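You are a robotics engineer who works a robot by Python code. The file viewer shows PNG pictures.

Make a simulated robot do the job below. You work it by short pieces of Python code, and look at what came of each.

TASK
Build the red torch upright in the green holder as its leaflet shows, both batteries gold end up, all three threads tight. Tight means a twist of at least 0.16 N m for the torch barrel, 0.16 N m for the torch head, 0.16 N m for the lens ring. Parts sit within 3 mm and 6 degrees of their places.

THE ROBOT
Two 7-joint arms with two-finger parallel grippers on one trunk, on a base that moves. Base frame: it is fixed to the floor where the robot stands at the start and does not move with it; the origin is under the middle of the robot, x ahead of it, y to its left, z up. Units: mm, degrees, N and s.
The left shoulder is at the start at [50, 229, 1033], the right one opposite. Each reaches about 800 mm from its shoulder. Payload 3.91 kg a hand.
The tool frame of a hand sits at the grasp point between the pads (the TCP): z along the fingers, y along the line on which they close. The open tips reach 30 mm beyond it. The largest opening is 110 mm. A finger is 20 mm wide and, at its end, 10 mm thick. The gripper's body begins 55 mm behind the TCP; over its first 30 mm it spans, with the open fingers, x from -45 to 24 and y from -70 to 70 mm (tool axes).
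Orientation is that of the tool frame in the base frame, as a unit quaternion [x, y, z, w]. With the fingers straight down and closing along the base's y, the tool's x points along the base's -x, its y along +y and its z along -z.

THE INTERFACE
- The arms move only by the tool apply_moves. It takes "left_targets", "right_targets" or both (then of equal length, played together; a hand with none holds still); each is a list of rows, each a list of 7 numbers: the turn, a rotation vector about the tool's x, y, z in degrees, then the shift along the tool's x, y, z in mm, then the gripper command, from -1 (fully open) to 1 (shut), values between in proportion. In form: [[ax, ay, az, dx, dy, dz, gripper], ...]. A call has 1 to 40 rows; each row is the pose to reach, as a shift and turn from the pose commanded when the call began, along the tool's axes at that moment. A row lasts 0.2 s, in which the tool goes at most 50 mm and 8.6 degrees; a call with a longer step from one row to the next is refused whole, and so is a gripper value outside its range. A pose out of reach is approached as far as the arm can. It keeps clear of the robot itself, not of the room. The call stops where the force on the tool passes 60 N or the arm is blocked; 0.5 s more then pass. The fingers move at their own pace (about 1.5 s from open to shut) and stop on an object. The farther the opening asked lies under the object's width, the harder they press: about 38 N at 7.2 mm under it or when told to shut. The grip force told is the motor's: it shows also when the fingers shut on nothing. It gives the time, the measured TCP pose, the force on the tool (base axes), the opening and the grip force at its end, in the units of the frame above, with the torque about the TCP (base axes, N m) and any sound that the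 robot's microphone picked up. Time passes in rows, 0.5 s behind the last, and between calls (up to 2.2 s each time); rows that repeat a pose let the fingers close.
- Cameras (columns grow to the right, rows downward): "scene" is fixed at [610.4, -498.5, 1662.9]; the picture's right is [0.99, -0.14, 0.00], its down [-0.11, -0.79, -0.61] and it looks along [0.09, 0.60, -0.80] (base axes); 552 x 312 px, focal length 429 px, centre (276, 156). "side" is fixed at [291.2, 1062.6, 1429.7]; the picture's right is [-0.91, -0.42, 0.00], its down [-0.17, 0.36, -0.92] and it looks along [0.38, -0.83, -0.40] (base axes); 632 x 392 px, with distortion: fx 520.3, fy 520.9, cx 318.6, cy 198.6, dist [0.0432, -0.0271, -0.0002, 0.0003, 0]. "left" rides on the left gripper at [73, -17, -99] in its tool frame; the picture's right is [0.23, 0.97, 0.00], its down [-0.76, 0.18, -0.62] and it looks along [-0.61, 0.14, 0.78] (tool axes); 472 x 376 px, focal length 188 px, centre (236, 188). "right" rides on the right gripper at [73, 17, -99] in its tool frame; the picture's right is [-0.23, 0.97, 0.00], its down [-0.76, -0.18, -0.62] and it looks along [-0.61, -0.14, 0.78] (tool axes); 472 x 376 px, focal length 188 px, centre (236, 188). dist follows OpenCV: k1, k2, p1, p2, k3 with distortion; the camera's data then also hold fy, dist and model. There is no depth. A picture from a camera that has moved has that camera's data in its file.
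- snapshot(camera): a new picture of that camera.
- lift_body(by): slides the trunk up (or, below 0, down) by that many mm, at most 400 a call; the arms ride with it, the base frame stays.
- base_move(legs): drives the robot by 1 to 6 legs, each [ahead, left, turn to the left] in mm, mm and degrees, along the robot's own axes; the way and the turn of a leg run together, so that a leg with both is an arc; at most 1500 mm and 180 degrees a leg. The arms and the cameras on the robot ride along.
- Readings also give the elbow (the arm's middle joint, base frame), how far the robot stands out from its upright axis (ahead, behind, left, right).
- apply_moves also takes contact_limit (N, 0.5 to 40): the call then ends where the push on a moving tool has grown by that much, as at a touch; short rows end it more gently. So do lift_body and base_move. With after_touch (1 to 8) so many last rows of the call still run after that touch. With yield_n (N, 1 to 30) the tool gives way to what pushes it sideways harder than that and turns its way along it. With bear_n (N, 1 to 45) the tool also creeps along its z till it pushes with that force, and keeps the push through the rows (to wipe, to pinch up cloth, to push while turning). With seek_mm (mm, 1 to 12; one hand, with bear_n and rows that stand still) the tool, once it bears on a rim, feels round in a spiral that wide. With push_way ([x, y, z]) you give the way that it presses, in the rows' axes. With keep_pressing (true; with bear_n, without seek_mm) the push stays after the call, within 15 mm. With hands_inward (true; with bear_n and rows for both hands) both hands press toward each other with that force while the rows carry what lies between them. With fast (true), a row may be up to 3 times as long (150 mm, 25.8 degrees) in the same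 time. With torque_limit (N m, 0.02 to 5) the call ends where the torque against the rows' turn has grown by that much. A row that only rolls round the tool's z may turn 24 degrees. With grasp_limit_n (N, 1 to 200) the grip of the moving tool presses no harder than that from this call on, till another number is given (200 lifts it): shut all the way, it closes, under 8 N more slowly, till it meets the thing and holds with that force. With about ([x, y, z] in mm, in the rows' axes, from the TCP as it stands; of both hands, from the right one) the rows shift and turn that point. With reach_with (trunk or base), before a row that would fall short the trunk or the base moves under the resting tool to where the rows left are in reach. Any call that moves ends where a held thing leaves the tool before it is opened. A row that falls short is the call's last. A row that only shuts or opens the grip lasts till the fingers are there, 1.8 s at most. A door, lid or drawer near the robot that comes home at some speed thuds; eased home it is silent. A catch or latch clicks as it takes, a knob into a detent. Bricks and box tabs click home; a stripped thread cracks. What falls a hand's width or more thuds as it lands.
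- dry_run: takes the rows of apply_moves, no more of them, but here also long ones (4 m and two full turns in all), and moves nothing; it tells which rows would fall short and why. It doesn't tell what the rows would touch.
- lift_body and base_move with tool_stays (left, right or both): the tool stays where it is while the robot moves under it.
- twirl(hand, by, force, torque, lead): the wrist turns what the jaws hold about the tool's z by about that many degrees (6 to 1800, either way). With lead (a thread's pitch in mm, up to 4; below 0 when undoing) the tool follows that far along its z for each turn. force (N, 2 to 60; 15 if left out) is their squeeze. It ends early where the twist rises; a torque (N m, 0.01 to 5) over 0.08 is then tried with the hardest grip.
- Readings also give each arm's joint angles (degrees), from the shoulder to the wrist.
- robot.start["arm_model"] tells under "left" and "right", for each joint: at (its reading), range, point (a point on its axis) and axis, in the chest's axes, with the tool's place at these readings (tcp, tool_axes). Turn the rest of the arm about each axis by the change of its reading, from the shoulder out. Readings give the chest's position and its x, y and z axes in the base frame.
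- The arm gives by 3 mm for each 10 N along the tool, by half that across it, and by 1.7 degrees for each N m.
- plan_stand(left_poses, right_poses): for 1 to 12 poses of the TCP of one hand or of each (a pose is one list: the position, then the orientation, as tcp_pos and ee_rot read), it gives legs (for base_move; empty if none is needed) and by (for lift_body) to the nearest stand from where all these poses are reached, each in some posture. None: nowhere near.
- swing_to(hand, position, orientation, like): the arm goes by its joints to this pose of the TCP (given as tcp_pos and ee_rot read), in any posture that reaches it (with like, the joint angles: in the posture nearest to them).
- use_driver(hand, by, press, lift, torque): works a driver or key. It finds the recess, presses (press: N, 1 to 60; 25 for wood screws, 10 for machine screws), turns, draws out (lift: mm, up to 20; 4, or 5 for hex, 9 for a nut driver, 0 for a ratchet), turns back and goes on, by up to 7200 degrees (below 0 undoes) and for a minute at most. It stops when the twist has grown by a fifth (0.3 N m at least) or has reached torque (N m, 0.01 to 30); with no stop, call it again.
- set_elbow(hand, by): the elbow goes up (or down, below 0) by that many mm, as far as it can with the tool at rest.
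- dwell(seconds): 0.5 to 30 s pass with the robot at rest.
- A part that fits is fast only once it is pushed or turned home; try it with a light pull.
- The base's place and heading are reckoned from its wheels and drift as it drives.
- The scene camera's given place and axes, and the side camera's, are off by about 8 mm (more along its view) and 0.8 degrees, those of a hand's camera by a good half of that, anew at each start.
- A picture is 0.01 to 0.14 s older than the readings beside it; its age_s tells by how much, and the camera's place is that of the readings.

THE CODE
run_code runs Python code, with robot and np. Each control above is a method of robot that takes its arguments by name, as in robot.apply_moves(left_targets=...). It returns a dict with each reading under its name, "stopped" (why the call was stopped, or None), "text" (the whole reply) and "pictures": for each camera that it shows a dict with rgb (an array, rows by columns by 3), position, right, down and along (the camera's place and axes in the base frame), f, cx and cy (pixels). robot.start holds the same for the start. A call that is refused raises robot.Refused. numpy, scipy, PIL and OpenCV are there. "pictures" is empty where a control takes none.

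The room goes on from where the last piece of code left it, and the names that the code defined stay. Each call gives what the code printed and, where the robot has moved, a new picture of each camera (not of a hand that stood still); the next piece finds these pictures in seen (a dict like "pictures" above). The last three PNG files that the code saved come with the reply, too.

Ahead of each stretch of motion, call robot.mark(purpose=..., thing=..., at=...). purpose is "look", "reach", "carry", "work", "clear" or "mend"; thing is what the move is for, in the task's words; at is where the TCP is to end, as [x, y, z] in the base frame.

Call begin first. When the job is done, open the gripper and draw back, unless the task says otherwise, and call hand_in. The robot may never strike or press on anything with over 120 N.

Request:
begin()

```text
The code runs in /workdir/runs/start0.
time_s: 0.0
left_tcp_pos: [386.0, 157.9, 1118.1]
left_ee_rot: [-0.001, 1.0, 0.0, 0.001]
left_force: [0.6, 0.0, 0.3]
left_moment: [-0.02, -0.01, 0.02]
left_opening: 110.1
left_finger_force: 0.1
left_joint angles: [121.3, 36.8, -79.0, 95.5, -59.6, 115.2, -111.8]
left_elbow: [271.0, 397.7, 1171.8]
right_tcp_pos: [320.4, -144.8, 1056.8]
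right_ee_rot: [-0.001, 1.0, -0.001, 0.001]
right_force: [0.9, -0.3, 0.3]
right_moment: [0.03, 0.02, 0.02]
right_opening: 110.0
right_finger_force: 0.2
right_joint angles: [106.0, 39.2, -63.8, 116.3, -60.2, 115.2, -93.0]
right_elbow: [286.9, -409.6, 1108.6]
trunk travel left (down, up): [-253.0, 250.0]
robot x, y, heading: [0.6, 0.6, -0.1]
stands out: [431.0, 295.0, 466.0, 479.0]
chest position: [-0.2, -0.8, 1032.9]
chest axes: [[1.0, 0.0, 0.0], [0.0, 1.0, 0.0], [0.0, 0.0, 1.0]]
at 0 s; pictures: scene, right, left, side
```

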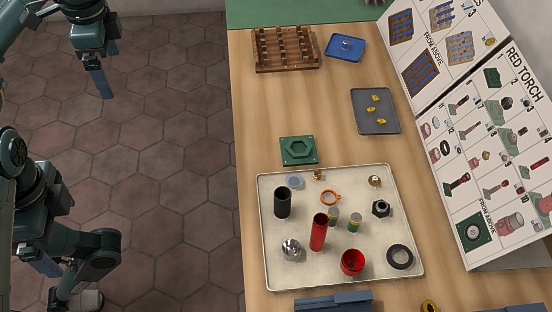

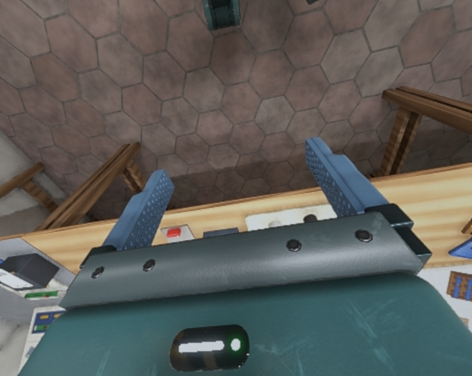

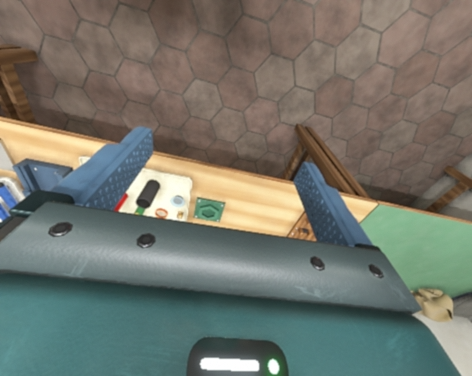

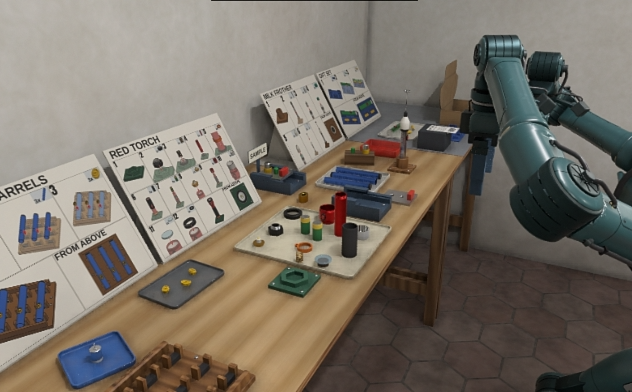

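```python
from PIL import Image
import cv2, os
st=robot.start
print(st.keys())
for k,v in st['pictures'].items():
    print(k,{a:(b if a!='rgb' else b.shape) for a,b in v.items()})
print(st['arm_model'])
def crop(p,box,s,name):
    im=Image.fromarray(p['rgb'] if isinstance(p,dict) else p).crop(box)
    im=im.resize((int(im.width*s),int(im.height*s)),Image.LANCZOS); im.save(name)
crop(st['pictures']['scene'],(400,30,552,280),6,'a.png')
crop(st['pictures']['side'],(95,105,275,270),7,'b.png')
crop(st['pictures']['scene'],(245,125,435,300),6,'c.png')
```

```text
dict_keys(['stopped', 'text', 'time_s', 'left_tcp_pos', 'left_ee_rot', 'left_force', 'left_moment', 'left_opening', 'left_finger_force', 'left_joint angles', 'left_elbow', 'right_tcp_pos', 'right_ee_rot', 'right_force', 'right_moment', 'right_opening', 'right_finger_force', 'right_joint angles', 'right_elbow', 'trunk travel left (down, up)', 'robot x, y, heading', 'stands out', 'chest position', 'chest axes', 'pictures', 'arm_model'])
scene {'position': array([ 610.4, -498.5, 1662.9]), 'right': array([ 0.9897, -0.1432,  0.    ]), 'down': array([-0.114 , -0.7878, -0.6053]), 'along': array([ 0.0867,  0.599 , -0.796 ]), 'f': 428.6, 'cx': 276.0, 'cy': 156.0, 'age_s': 0.084, 'rgb': (312, 552, 3)}
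right {'position': array([ 247.8, -126.4, 1157.1]), 'right': array([ 2.273e-01,  9.738e-01, -8.000e-04]), 'down': array([ 0.763 , -0.1776,  0.6215]), 'along': array([ 0.605 , -0.1418, -0.7834]), 'f': 188.3, 'cx': 236.0, 'cy': 188.0, 'age_s': 0.104, 'rgb': (376, 472, 3)}
left {'position': array([ 310.5,  140.2, 1216.7]), 'right': array([-0.2281,  0.9737,  0.    ]), 'down': array([0.7609, 0.1783, 0.6239]), 'along': array([ 0.6074,  0.1423, -0.7816]), 'f': 188.3, 'cx': 236.0, 'cy': 188.0, 'age_s': 0.103, 'rgb': (376, 472, 3)}
side {'position': array([ 291.2, 1062.6, 1429.7]), 'right': array([-0.9089, -0.4169,  0.    ]), 'down': array([-0.1667,  0.3635, -0.9166]), 'along': array([ 0.3821, -0.8331, -0.3999]), 'f': 520.3, 'cx': 318.6, 'cy': 198.6, 'fy': 520.9, 'dist': array([ 0.0432, -0.0271, -0.0002,  0.0003,  0.    ]), 'model': 'radial', 'age_s': 0.101, 'rgb': (392, 632, 3)}
{'left': {'at': [121.28, 36.83, -79.04, 95.51, -59.61, 115.16, -111.81], 'range': [[-66.0, 170.0], [-23.0, 147.0], [-147.0, 147.0], [2.0, 144.0], [-164.0, 164.0], [-115.0, 115.0], [-172.0, 172.0]], 'point': [[50.0, 164.6, 0.0], [50.0, 229.0, 0.0], [113.6, 284.8, 38.6], [270.1, 399.1, 138.2], [316.9, 328.9, 188.3], [385.5, 157.6, 275.2], [385.6, 157.6, 220.2]], 'axis': [[0.0, -1.0, 0.0], [-0.5192, 0.0, 0.8546], [-0.684, -0.5995, -0.4156], [0.6072, -0.1521, -0.7799], [-0.3367, 0.8397, -0.426], [0.928, 0.3727, 0.0011], [-0.0013, 0.0004, 1.0]], 'slides': [False, False, False, False, False, False, False], 'tcp': [385.8, 157.6, 85.2], 'tool_axes': [[-1.0, -0.0012, -0.0013], [-0.0012, 1.0, -0.0004], [0.0013, -0.0004, -1.0]]}, 'right': {'at': [106.02, 39.16, -63.82, 116.31, -60.23, 115.16, -93.05], 'range': [[-66.0, 170.0], [-23.0, 147.0], [-147.0, 147.0], [2.0, 144.0], [-164.0, 164.0], [-115.0, 115.0], [-172.0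, 172.0]], 'point': [[50.0, -164.6, 0.0], [50.0, -229.0, 0.0], [119.3, -287.7, 19.9], [289.5, -410.8, 77.9], [311.3, -329.2, 127.8], [321.3, -144.9, 214.5], [321.2, -144.9, 159.5]], 'axis': [[0.0, -1.0, 0.0], [0.276, 0.0, -0.9612], [0.7453, -0.6315, 0.214], [-0.5154, -0.342, 0.7857], [0.0488, 0.9037, 0.4254], [-0.9986, 0.0537, 0.0004], [-0.0004, 0.0003, -1.0]], 'slides': [False, False, False, False, False, False, False], 'tcp': [321.2, -144.8, 24.5], 'tool_axes': [[-1.0, 0.0006, 0.0004], [0.0006, 1.0, 0.0003], [-0.0004, 0.0003, -1.0]]}}
at 0 s; pictures: a.png, b.png, c.png
```

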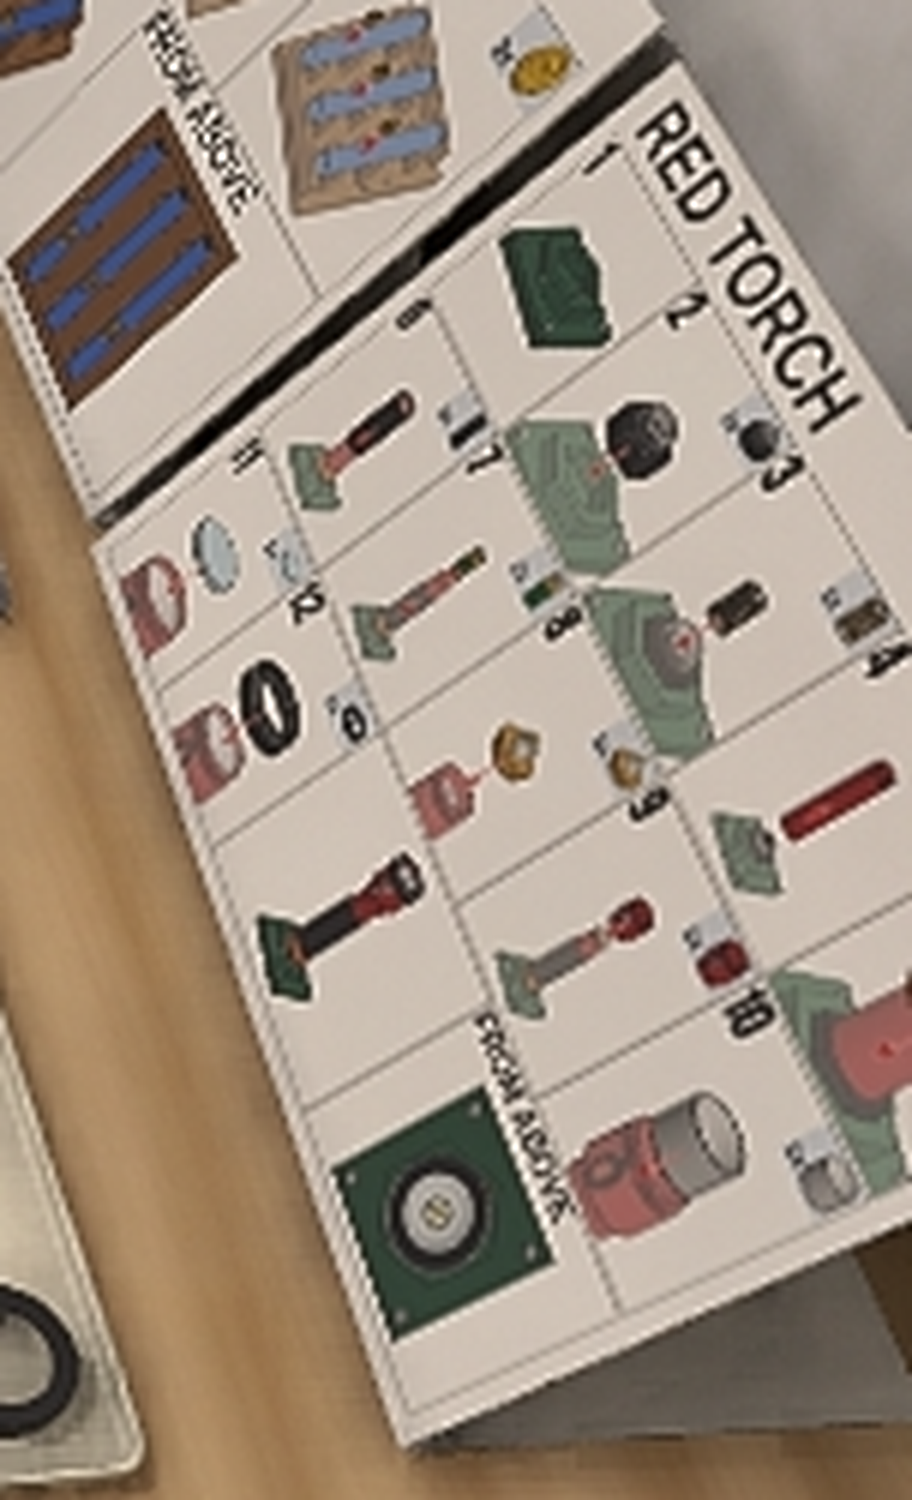

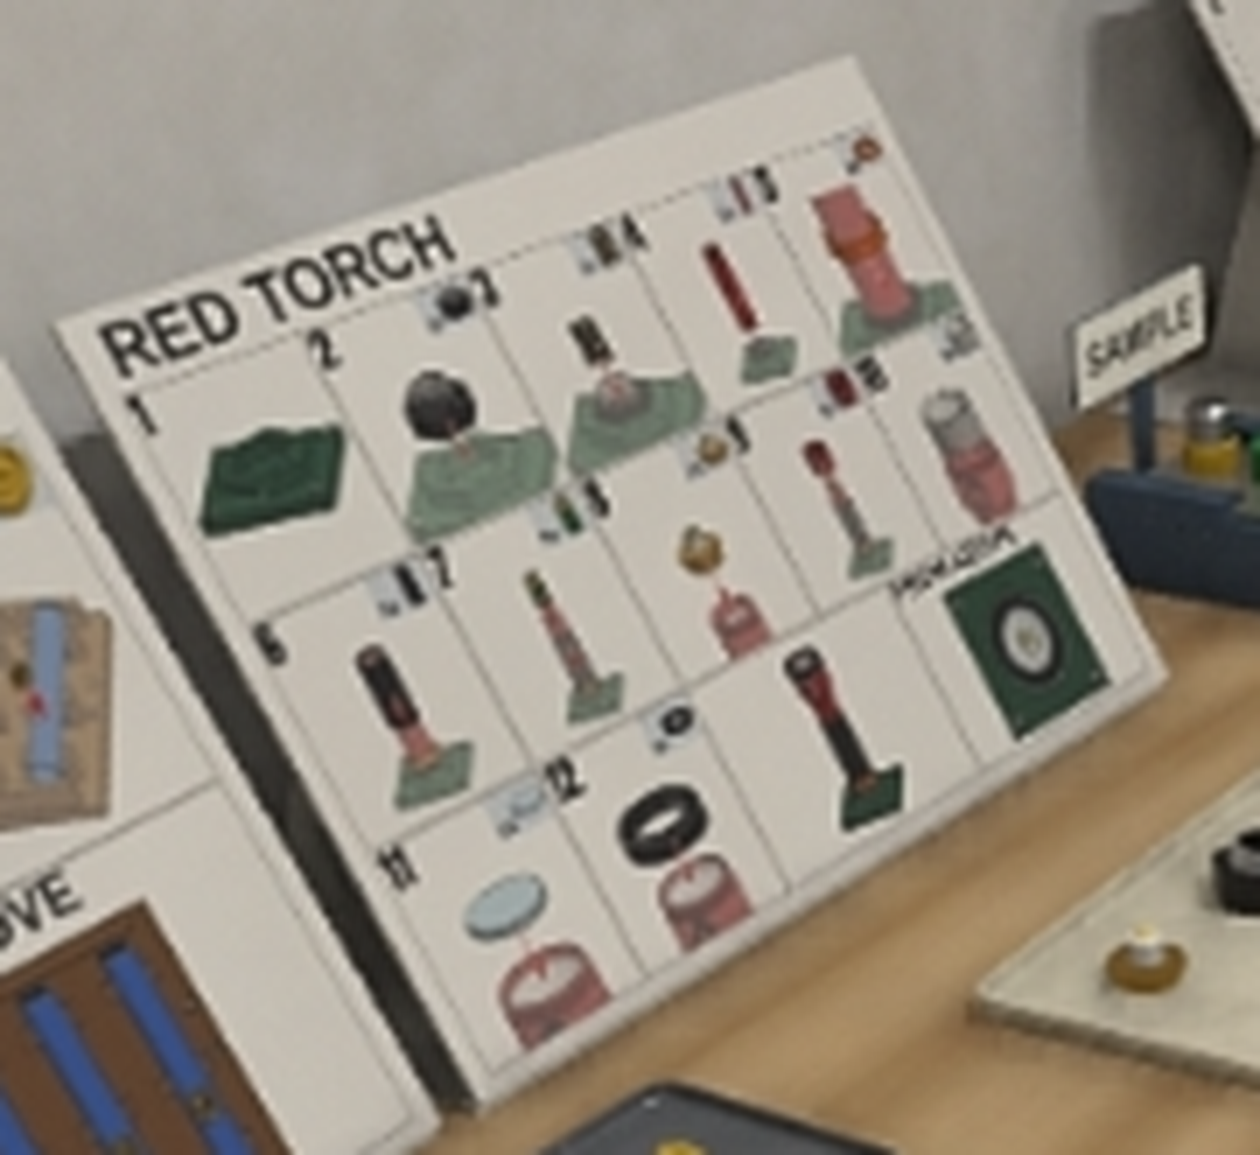

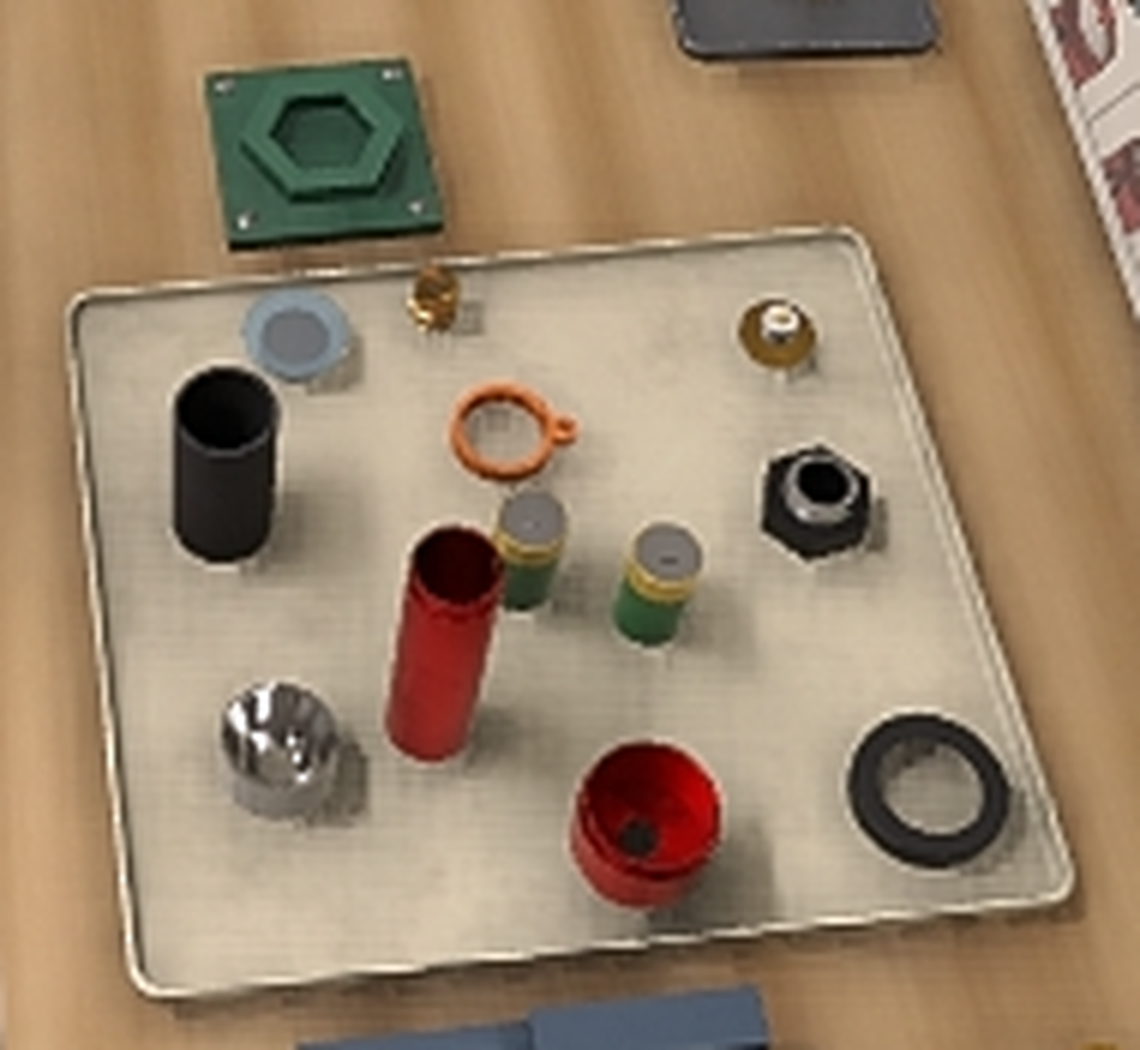

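```python
def avg(cam,n=8):
    ps=[robot.snapshot(camera=cam)['pictures'][cam] for i in range(n)]
    p=dict(ps[-1]); p['rgb']=np.clip(np.mean([q['rgb'].astype(float) for q in ps],0)+.5,0,255).astype(np.uint8); p['all']=[q['rgb'] for q in ps]
    return p
S0=avg('scene',12); D0=avg('side',12)
print(np.std([a.astype(float) for a in S0['all']],0).mean())
r=robot.snapshot(camera='scene'); print(r['text'])
crop(D0,(225,180,400,305),7,'a.png')
def rect(p,quad,W,H,name):
    M=cv2.getPerspectiveTransform(np.float32(quad),np.float32([[0,0],[W,0],[W,H],[0,H]]))
    Image.fromarray(cv2.warpPerspective(p['rgb'],M,(W,H),flags=cv2.INTER_LANCZOS4)).save(name)
rect(D0,[[95+55/7,105+320/7],[95+853/7,105+55/7],[95+1165/7,105+670/7],[95+478/7,105+1105/7]],1400,950,'b.png')
rect(S0,[[400+675/6,30+60/6],[618,218],[400+405/6,30+1445/6],[400+90/6,30+548/6]],1400,950,'c.png')
```

```text
0.7162579584746676
taken
at 0 s; pictures: a.png, b.png, c.png
```

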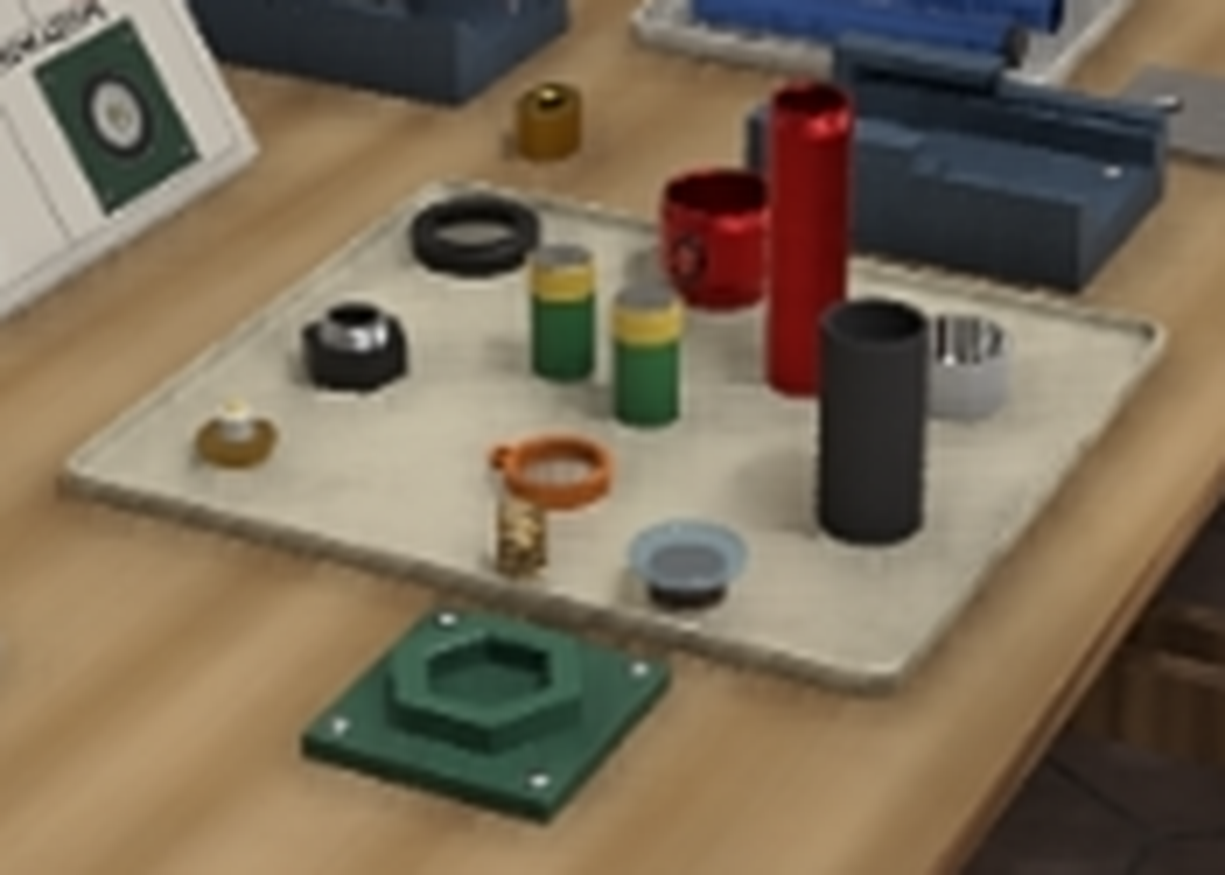

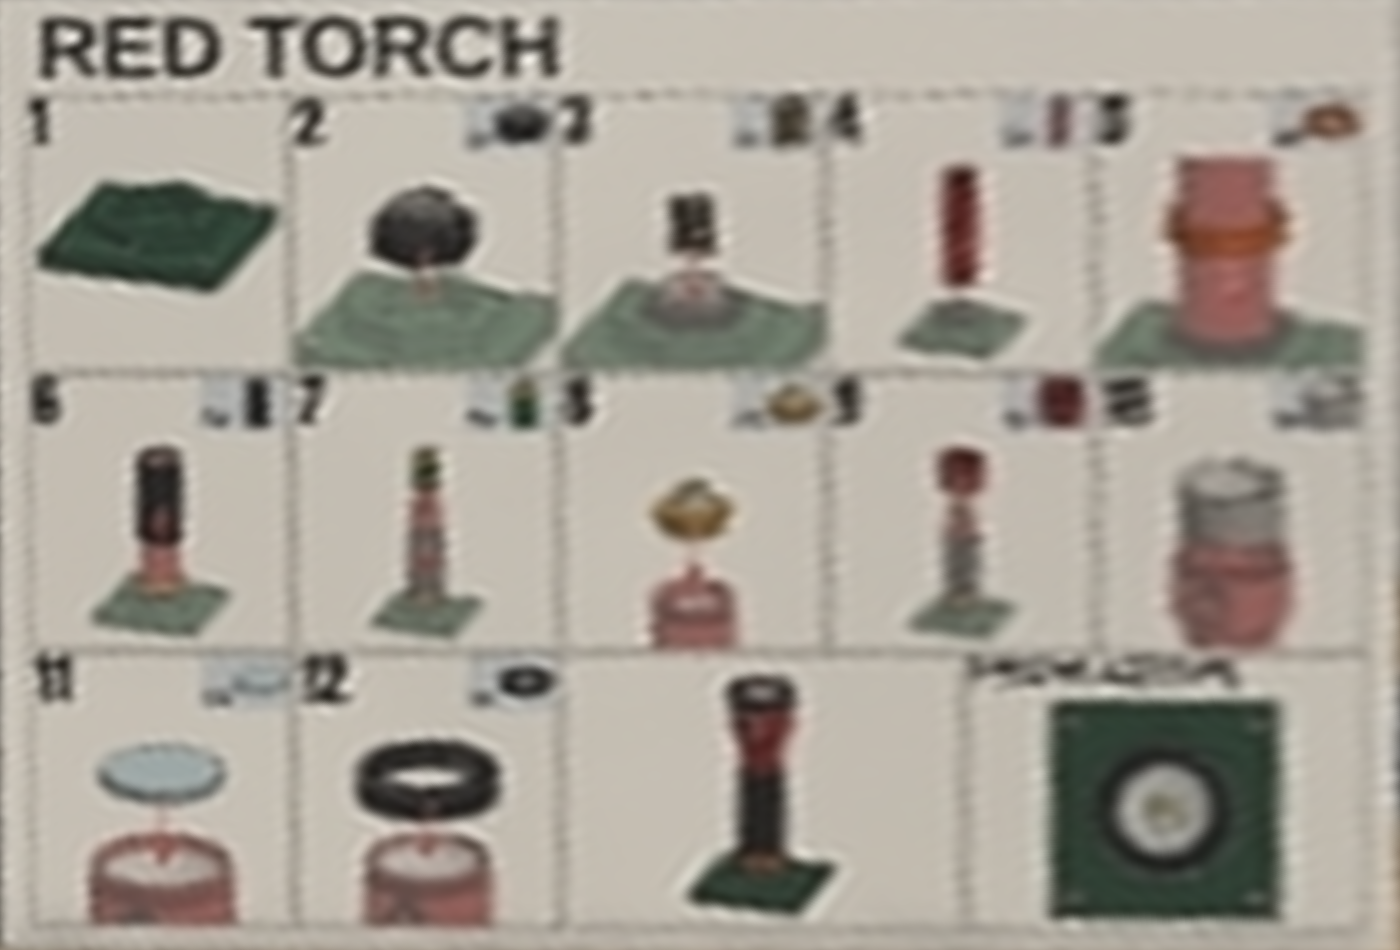

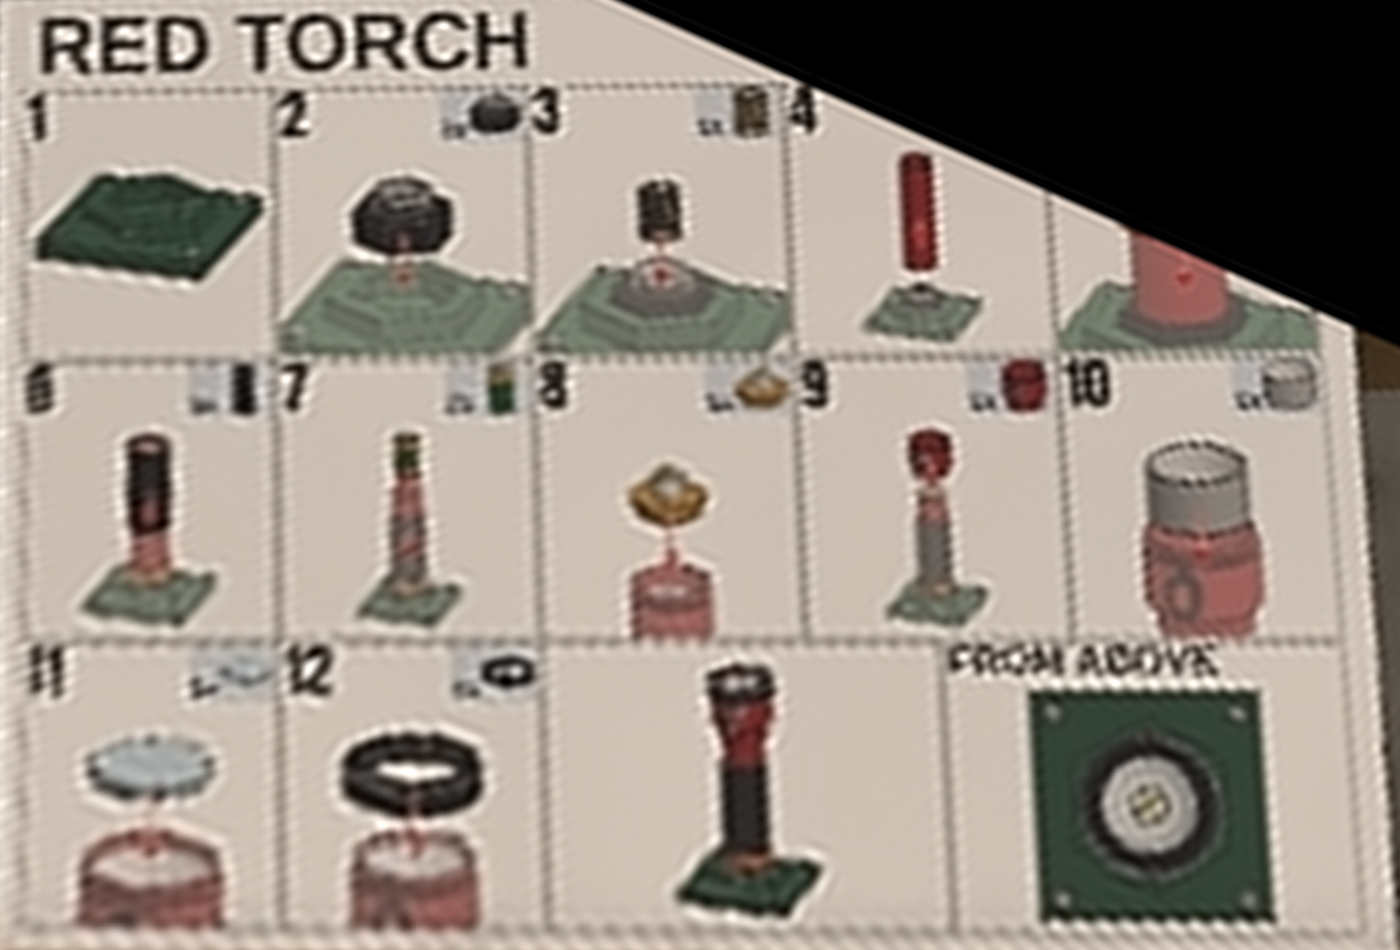

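```python
from scipy.spatial.transform import Rotation as Rot
from scipy.optimize import least_squares
np.set_printoptions(precision=2,suppress=True,linewidth=160)
def camR(p):
    R=np.array([p['right'],p['down'],p['along']],float).T
    u,s,v=np.linalg.svd(R); return u@v
def proj(p,X):
    X=np.atleast_2d(np.array(X,float)); c=(X-p['position'])@camR(p)
    x=c[:,0]/c[:,2]; y=c[:,1]/c[:,2]
    if 'dist' in p:
        k1,k2,p1,p2,k3=p['dist']; r2=x*x+y*y; d=1+k1*r2+k2*r2**2+k3*r2**3
        x,y=x*d+2*p1*x*y+p2*(r2+2*x*x), y*d+p1*(r2+2*y*y)+2*p2*x*y
    return np.c_[p['cx']+p['f']*x,p['cy']+p.get('fy',p['f'])*y]
def ray(p,uv):
    x=(uv[0]-p['cx'])/p['f']; y=(uv[1]-p['cy'])/p.get('fy',p['f'])
    if 'dist' in p:
        x,y=cv2.undistortPoints(np.array([[[x,y]]],float),np.eye(3),np.array(p['dist'],float))[0,0]
    d=camR(p)@np.array([x,y,1]); return np.array(p['position'],float),d/np.linalg.norm(d)
def onz(p,uv,z):
    o,d=ray(p,uv); return o+d*(z-o[2])/d[2]
def tri(obs):
    A=np.zeros((3,3));b=np.zeros(3);rs=[]
    for p,uv in obs:
        o,d=ray(p,uv);M=np.eye(3)-np.outer(d,d);A+=M;b+=M@o;rs.append((o,M))
    X=np.linalg.solve(A,b); return X,[np.linalg.norm(M@(X-o)) for o,M in rs]
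sc=lambda u,v:(245+u/6,125+v/6); sd=lambda u,v:(225+u/7,180+v/7)
C={'s1':((224,87),(539,779)),'s2':((392,73),(339,725)),'s3':((417,207),(448,620)),'s4':((246,220),(640,669)),
'hex':((322,134),(488,667)),'lens':((298,334),(688,554)),'spring':((435,285),(521,506)),'lamp':((783,318),(235,407)),'oring':((502,429),(558,460)),
'cap':((822,482),(354,316)),'sleeve':((226,410),(875,321)),'bat1':((533,518),(648,297)),'bat2':((668,551),(562,256)),'barrel':((456,564),(811,98)),
'refl':((279,733),(958,337)),'head':((650,803),(720,188)),'ring':((931,783),(475,221))}
P0={}
for k,(a,b) in C.items():
    X,e=tri([(S0,sc(*a)),(D0,sd(*b))]);P0[k]=X;print(k,X,np.array(e))
for a,b in [((70,297),(890,688)),((858,228),(58,474)),((1078,895),(440,180)),((140,995),(1168,322))]:
    print('tray',tri([(S0,sc(*a)),(D0,sd(*b))]))
```

```text
s1 [726.61 206.73 792.34] [2.99 2.99]
s2 [800.15 204.04 791.39] [4.01 4.01]
s3 [797.79 131.64 790.28] [2.96 2.96]
s4 [725.12 134.66 791.45] [2.72 2.72]
hex [763.4  168.05 801.2 ] [2.46 2.46]
lens [736.37  70.49 797.84] [2.4 2.4]
spring [794.69  79.94 807.54] [1.7 1.7]
lamp [930.49  46.94 801.35] [3.36 3.36]
oring [810.55  18.65 791.37] [1.65 1.65]
cap [923.12 -30.95 804.57] [2.84 2.84]
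sleeve [696.12  -0.8  862.39] [1.24 1.24]
bat1 [803.99 -44.27 830.59] [2.11 2.11]
bat2 [849.84 -64.62 829.73] [2.41 2.41]
barrel [759.39 -94.79 899.01] [1.08 1.08]
refl [ 700.89 -104.25  807.35] [0.4 0.4]
head [ 822.03 -156.42  824.57] [0.28 0.28]
ring [ 931.47 -150.67  791.82] [1.58 1.58]
tray (array([647.5 , 108.04, 789.08]), [np.float64(2.445292482836435), np.float64(2.4452924828362383)])
tray (array([978.51,  94.83, 787.38]), [np.float64(4.810862258781541), np.float64(4.810862258781914)])
tray (array([ 972.17, -196.11,  784.23]), [np.float64(1.8316027978067824), np.float64(1.8316027978068237)])
tray (array([ 640.92, -184.85,  789.19]), [np.float64(1.2114862993719784), np.float64(1.2114862993720605)])
at 0 s; pictures: none, as the robot has not moved
```

```python
for uv in [(227,30),(236,170),(245,305)]: print(onz(S0,uv,781))
for uv in [(431,325),(466,250)]: print('leg',onz(D0,uv,0))
L0=st['pictures']['left'];R0=st['pictures']['right']
print('leg',onz(L0,(300,126),0),onz(R0,(386,95),0),onz(R0,(135,145),0), 'base', onz(R0,(225,28),100))
q=[0,1,0,0]
poses=[[931,-150,815]+q,[931,47,815]+q,[763,168,820]+q,[763,168,1060]+q,[696,0,860]+q,[700,-104,820]+q,[931,-150,1000]+q]
print(robot.plan_stand(right_poses=poses))
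print(robot.plan_stand(left_poses=poses))
crop(S0,(0,0,276,312),4,'a.png');crop(D0,(316,0,632,392),3,'b.png')
```

```text
[620.47 710.06 781.  ]
[600.24 135.72 781.  ]
[ 588.91 -204.5   781.  ]
leg [ 627.89 -858.46    0.  ]
leg [  609.85 -1607.12     0.  ]
leg [654.86 651.21   0.  ] [681.88 638.95   0.  ] [ 634.25 -906.56    0.  ] base [ 202.21 -164.95  100.  ]
{'stopped': None, 'text': 'legs: [[450.0, 75.0, 0.0]]\nby: 100.0', 'legs': [[450.0, 75.0, 0.0]], 'by': 100.0, 'pictures': {}}
{'stopped': None, 'text': 'legs: [[450.0, -150.0, 0.0]]\nby: 100.0', 'legs': [[450.0, -150.0, 0.0]], 'by': 100.0, 'pictures': {}}
at 0 s; pictures: scene, side, a.png, b.png
```

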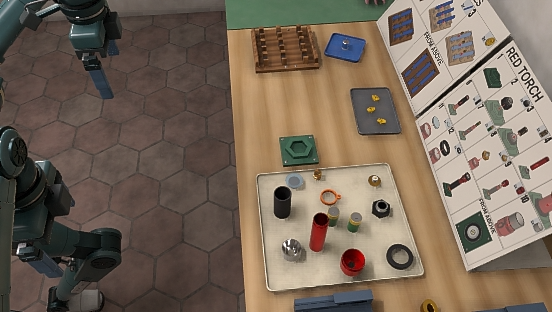

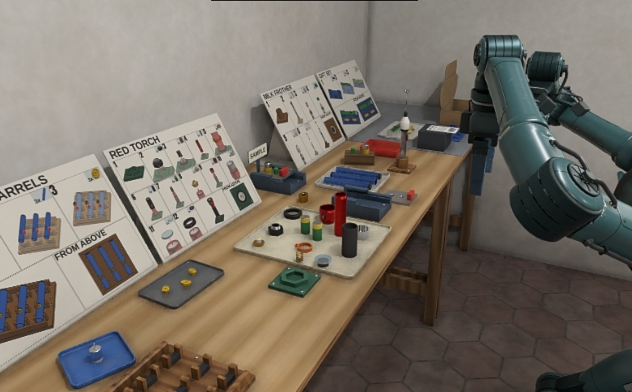

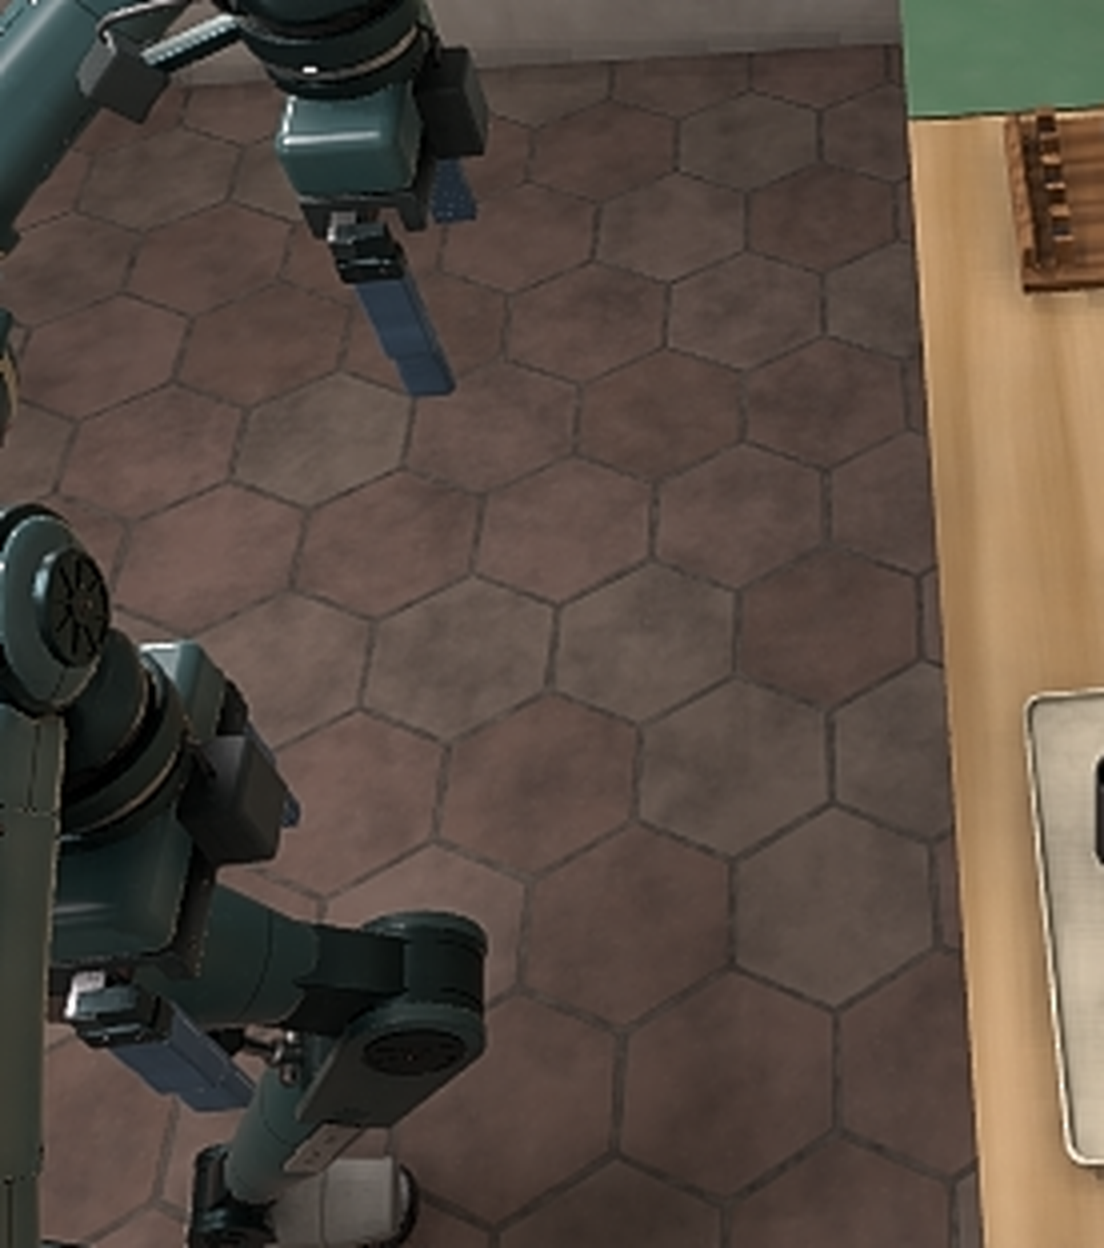

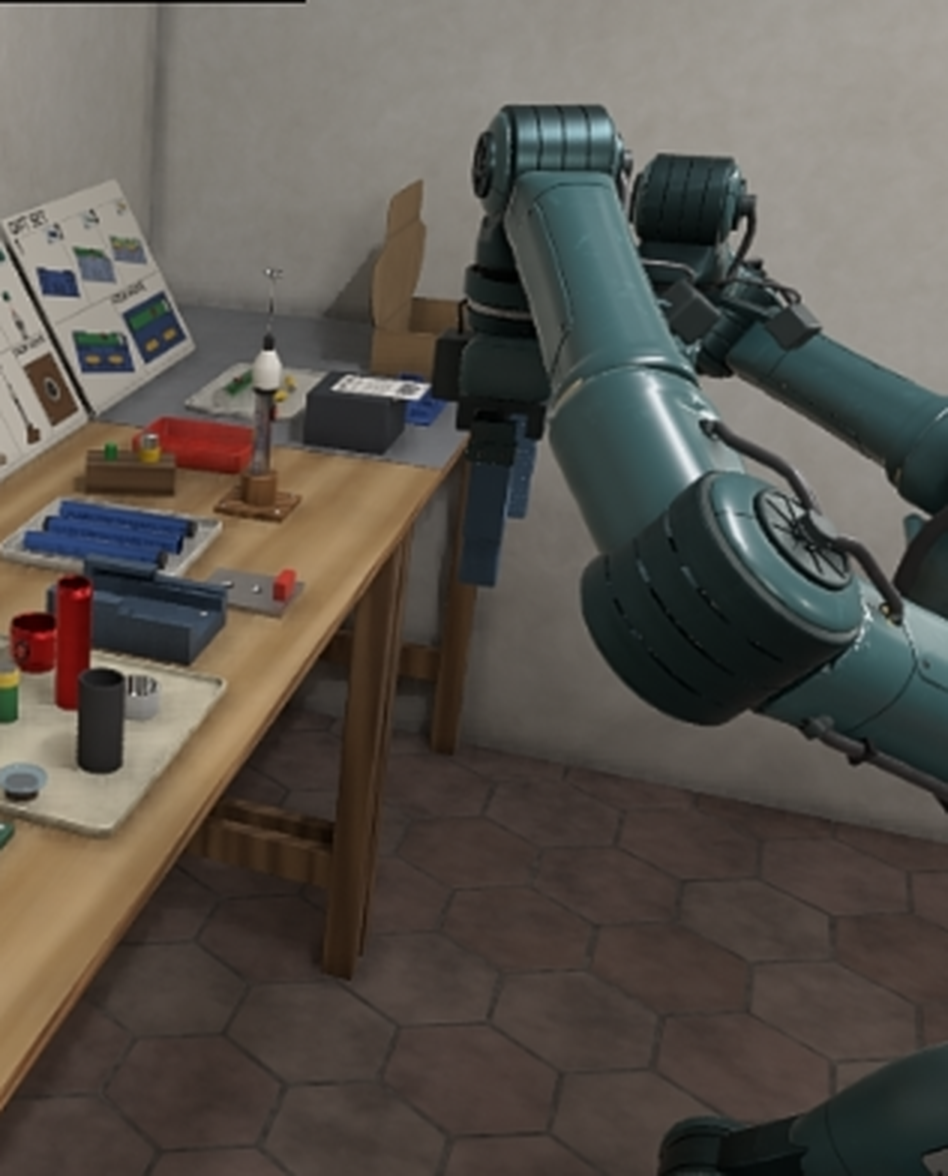

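```python
AM=st['arm_model']
def fk(h,q):
    m=AM[h];R=np.eye(3);t=np.zeros(3);pts=[]
    for i in range(7):
        a=np.array(m['axis'][i]);a=a/np.linalg.norm(a);p=np.array(m['point'][i])
        pts.append(R@p+t)
        Ri=Rot.from_rotvec(a*np.radians(q[i]-m['at'][i])).as_matrix()
        t=t+R@(p-Ri@p);R=R@Ri
    return R@np.array(m['tcp'])+t,R@np.array(m['tool_axes']).T,pts
def Rdown(yaw): return Rot.from_euler('z',yaw,degrees=True).as_matrix()@np.diag([-1.,1,-1])
def ik(h,p,R,q0=None):
    rg=np.array(AM[h]['range']);mid=rg.mean(1);hw=(rg[:,1]-rg[:,0])/2
    q0=np.clip(AM[h]['at'] if q0 is None else q0,rg[:,0]+1,rg[:,1]-1)
    def f(q):
        a,b,_=fk(h,q);return np.r_[a-p,200*Rot.from_matrix(b@R.T).as_rotvec(),1*((q-mid)/hw)**2]
    s=least_squares(f,q0,bounds=(rg[:,0],rg[:,1]));return s.x,np.linalg.norm(s.fun[:6])
for base in [(400,230,1183),(400,230,1233),(370,230,1200)]:
    print(base)
    for p in [[931,-150,815],[931,47,815],[763,168,820],[763,168,950],[763,168,1060],[696,0,860],[700,-104,820],[931,-150,1000]]:
        q,e=ik('right',np.array(p)-base,Rdown(0));print(p,q.round(),round(e,1),(fk('right',q)[2][3]+base).round())
```

```text
(400, 230, 1183)
[931, -150, 815] [  70.   49.  -91.   66.  -96.   70. -162.] 0.0 [ 657. -218. 1108.]
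[931, 47, 815] [  75.   30.  -99.   73.  -98.   71. -135.] 0.0 [ 717. -138. 1107.]
[763, 168, 820] [  76.   25. -107.  107. -110.   72.  -93.] 0.0 [ 728. -114. 1107.]
[763, 168, 950] [  95.   27. -104.  116.  -91.   78.  -92.] 0.0 [ 733. -124. 1204.]
[763, 168, 1060] [109.  28. -97. 115. -74.  85. -95.] 0.0 [ 718. -128. 1272.]
[696, 0, 860] [  62.   65.  -90.  133. -117.   80. -109.] 0.0 [ 582. -271. 1112.]
[700, -104, 820] [  37.   79.  -70.  124. -117.   69. -132.] 0.0 [ 502. -300. 1124.]
[931, -150, 1000] [  93.   55.  -93.   76.  -88.   90. -159.] 0.0 [ 644. -241. 1191.]
(400, 230, 1233)
[931, -150, 815] [  65.   44.  -90.   58.  -96.   65. -165.] 0.0 [ 663. -201. 1132.]
[931, 47, 815] [  69.   27.  -98.   66. -101.   66. -138.] 0.0 [ 715. -122. 1128.]
[763, 168, 820] [  69.   24. -107.  101. -116.   70.  -95.] 0.0 [ 719. -108. 1121.]
[763, 168, 950] [  88.   27. -106.  114.  -99.   76.  -92.] 0.0 [ 735. -121. 1218.]
[763, 168, 1060] [ 103.   28. -100.  116.  -82.   81.  -93.] 0.0 [ 726. -127. 1293.]
[696, 0, 860] [  54.   62.  -90.  127. -124.   75. -110.] 0.0 [ 581. -264. 1137.]
[700, -104, 820] [  35.   74.  -75.  117. -122.   64. -131.] 0.0 [ 514. -292. 1152.]
[931, -150, 1000] [  86.   55.  -92.   76.  -91.   84. -159.] 0.0 [ 646. -240. 1220.]
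(370, 230, 1200)
[931, -150, 815] [  69.   41.  -90.   51.  -94.   69. -169.] 0.0 [ 652. -186. 1112.]
[931, 47, 815] [  73.   24.  -97.   60.  -97.   70. -142.] 0.0 [ 697. -109. 1111.]
[763, 168, 820] [  74.   24. -106.   99. -109.   71.  -99.] 0.0 [ 699. -106. 1114.]
[763, 168, 950] [  92.   26. -104.  109.  -92.   77.  -97.] 0.0 [ 706. -120. 1207.]
[763, 168, 1060] [ 106.   27.  -99.  110.  -77.   84. -100.] 0.0 [ 694. -124. 1276.]
[696, 0, 860] [  63.   61.  -92.  126. -116.   77. -113.] 0.0 [ 568. -262. 1125.]
[700, -104, 820] [  44.   74.  -77.  117. -116.   68. -134.] 0.0 [ 497. -291. 1128.]
[931, -150, 1000] [  91.   49.  -94.   66.  -88.   88. -163.] 0.0 [ 639. -220. 1202.]
at 0 s; pictures: none, as the robot has not moved
```

```python
robot.mark(purpose='reach',thing='tail cap of the red torch',at=[720,85,1057])
r=robot.lift_body(by=170,tool_stays='right');print(r['text'])
if not r['stopped']:
    r=robot.base_move(legs=[[395,230,0]]);print(r['text'])
```

```text
time_s: 3.0
left_tcp_pos: [385.7, 157.1, 1287.7]
left_ee_rot: [-0.001, 1.0, 0.0, 0.001]
left_force: [0.8, -0.4, -0.1]
left_moment: [-0.01, -0.04, 0.01]
left_opening: 110.1
left_finger_force: 0.0
left_joint angles: [121.1, 36.9, -78.9, 95.7, -59.7, 115.1, -111.7]
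left_elbow: [267.6, 398.8, 1343.2]
right_tcp_pos: [320.1, -143.9, 1055.2]
right_ee_rot: [-0.001, 1.0, -0.001, 0.001]
right_force: [0.2, 0.4, -0.2]
right_moment: [0.01, -0.01, -0.02]
right_opening: 110.0
right_finger_force: 0.0
right_joint angles: [86.0, 45.7, -76.2, 131.5, -84.8, 100.0, -94.1]
right_elbow: [280.9, -437.5, 1193.9]
trunk travel left (down, up): [-423.0, 80.0]
robot x, y, heading: [0.6, 0.6, -0.1]
stands out: [431.0, 295.0, 466.0, 502.0]
chest position: [-0.3, -0.9, 1204.2]
chest axes: [[1.0, 0.0, 0.0], [0.0, 1.0, 0.0], [0.0, 0.0, 1.0]]
time_s: 6.1
left_tcp_pos: [789.7, 373.2, 1289.1]
left_ee_rot: [0.008, 1.0, 0.0, 0.001]
left_force: [-0.3, 0.4, 0.2]
left_moment: [0.02, 0.0, -0.01]
left_opening: 110.1
left_finger_force: 0.0
left_joint angles: [121.2, 36.8, -78.9, 95.6, -59.7, 115.2, -111.7]
left_elbow: [676.7, 617.6, 1339.3]
right_tcp_pos: [720.3, 73.2, 1057.8]
right_ee_rot: [0.009, 1.0, -0.001, 0.0]
right_force: [-0.6, 0.2, 0.5]
right_moment: [-0.01, 0.03, 0.0]
right_opening: 110.0
right_finger_force: 0.0
right_joint angles: [86.1, 45.7, -76.1, 131.5, -84.6, 100.1, -94.1]
right_elbow: [672.1, -221.1, 1195.2]
trunk travel left (down, up): [-424.0, 79.0]
robot x, y, heading: [394.8, 221.2, -1.1]
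stands out: [431.0, 295.0, 466.0, 502.0]
chest position: [400.6, 222.6, 1204.3]
chest axes: [[0.9999, -0.0168, -0.0003], [0.0168, 0.9999, -0.0003], [0.0003, 0.0003, 1.0]]
at 6 s; pictures: scene, right, left, side
```

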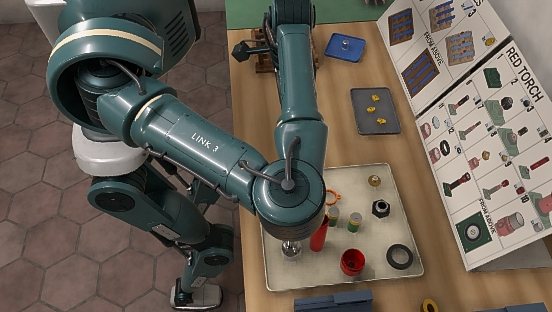

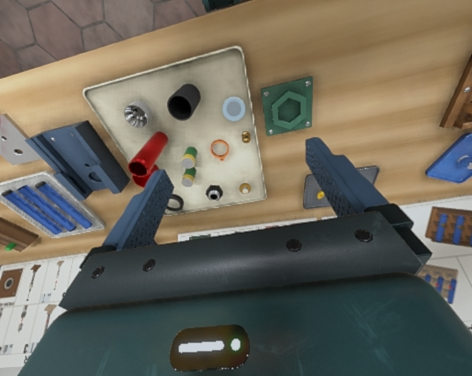

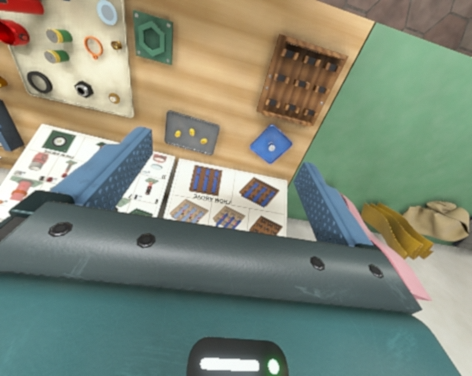

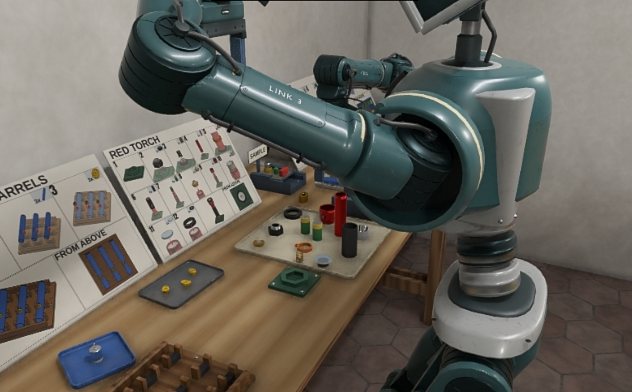

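```python
last=r
def pose(r=None):
    r=r or last; return np.array(r['right_tcp_pos'],float),Rot.from_quat(r['right_ee_rot']).as_matrix()
V={}
def grab(name,n=4):
    p=avg('right',n); p['tcp'],p['Rt']=pose(); p['open']=last['right_opening']; V[name]=p
    return p
p=grab('v0');Lp=avg('left',4)
print(p['Rt'].T@(p['position']-p['tcp']),p['Rt'].T@camR(p))
a,b=pose(st);print(b.T@(R0['position']-a),(b.T@camR(R0)).round(4).tolist())
crop(p,(70,35,330,235),5,'a.png');crop(p,(130,160,190,220),14,'b.png');crop(p,(290,125,350,185),14,'c.png')
print(robot.snapshot(camera='right').keys())
```

```text
[ 74.7   15.86 -99.53] [[-0.23 -0.76 -0.61]
 [ 0.97 -0.18 -0.14]
 [-0.   -0.62  0.78]]
[  72.36   18.34 -100.48] [[-0.2292, -0.7639, -0.6032], [0.9734, -0.1804, -0.1415], [-0.0007, -0.6196, 0.7849]]
dict_keys(['stopped', 'text', 'taken', 'pictures'])
at 6 s; pictures: a.png, b.png, c.png
```

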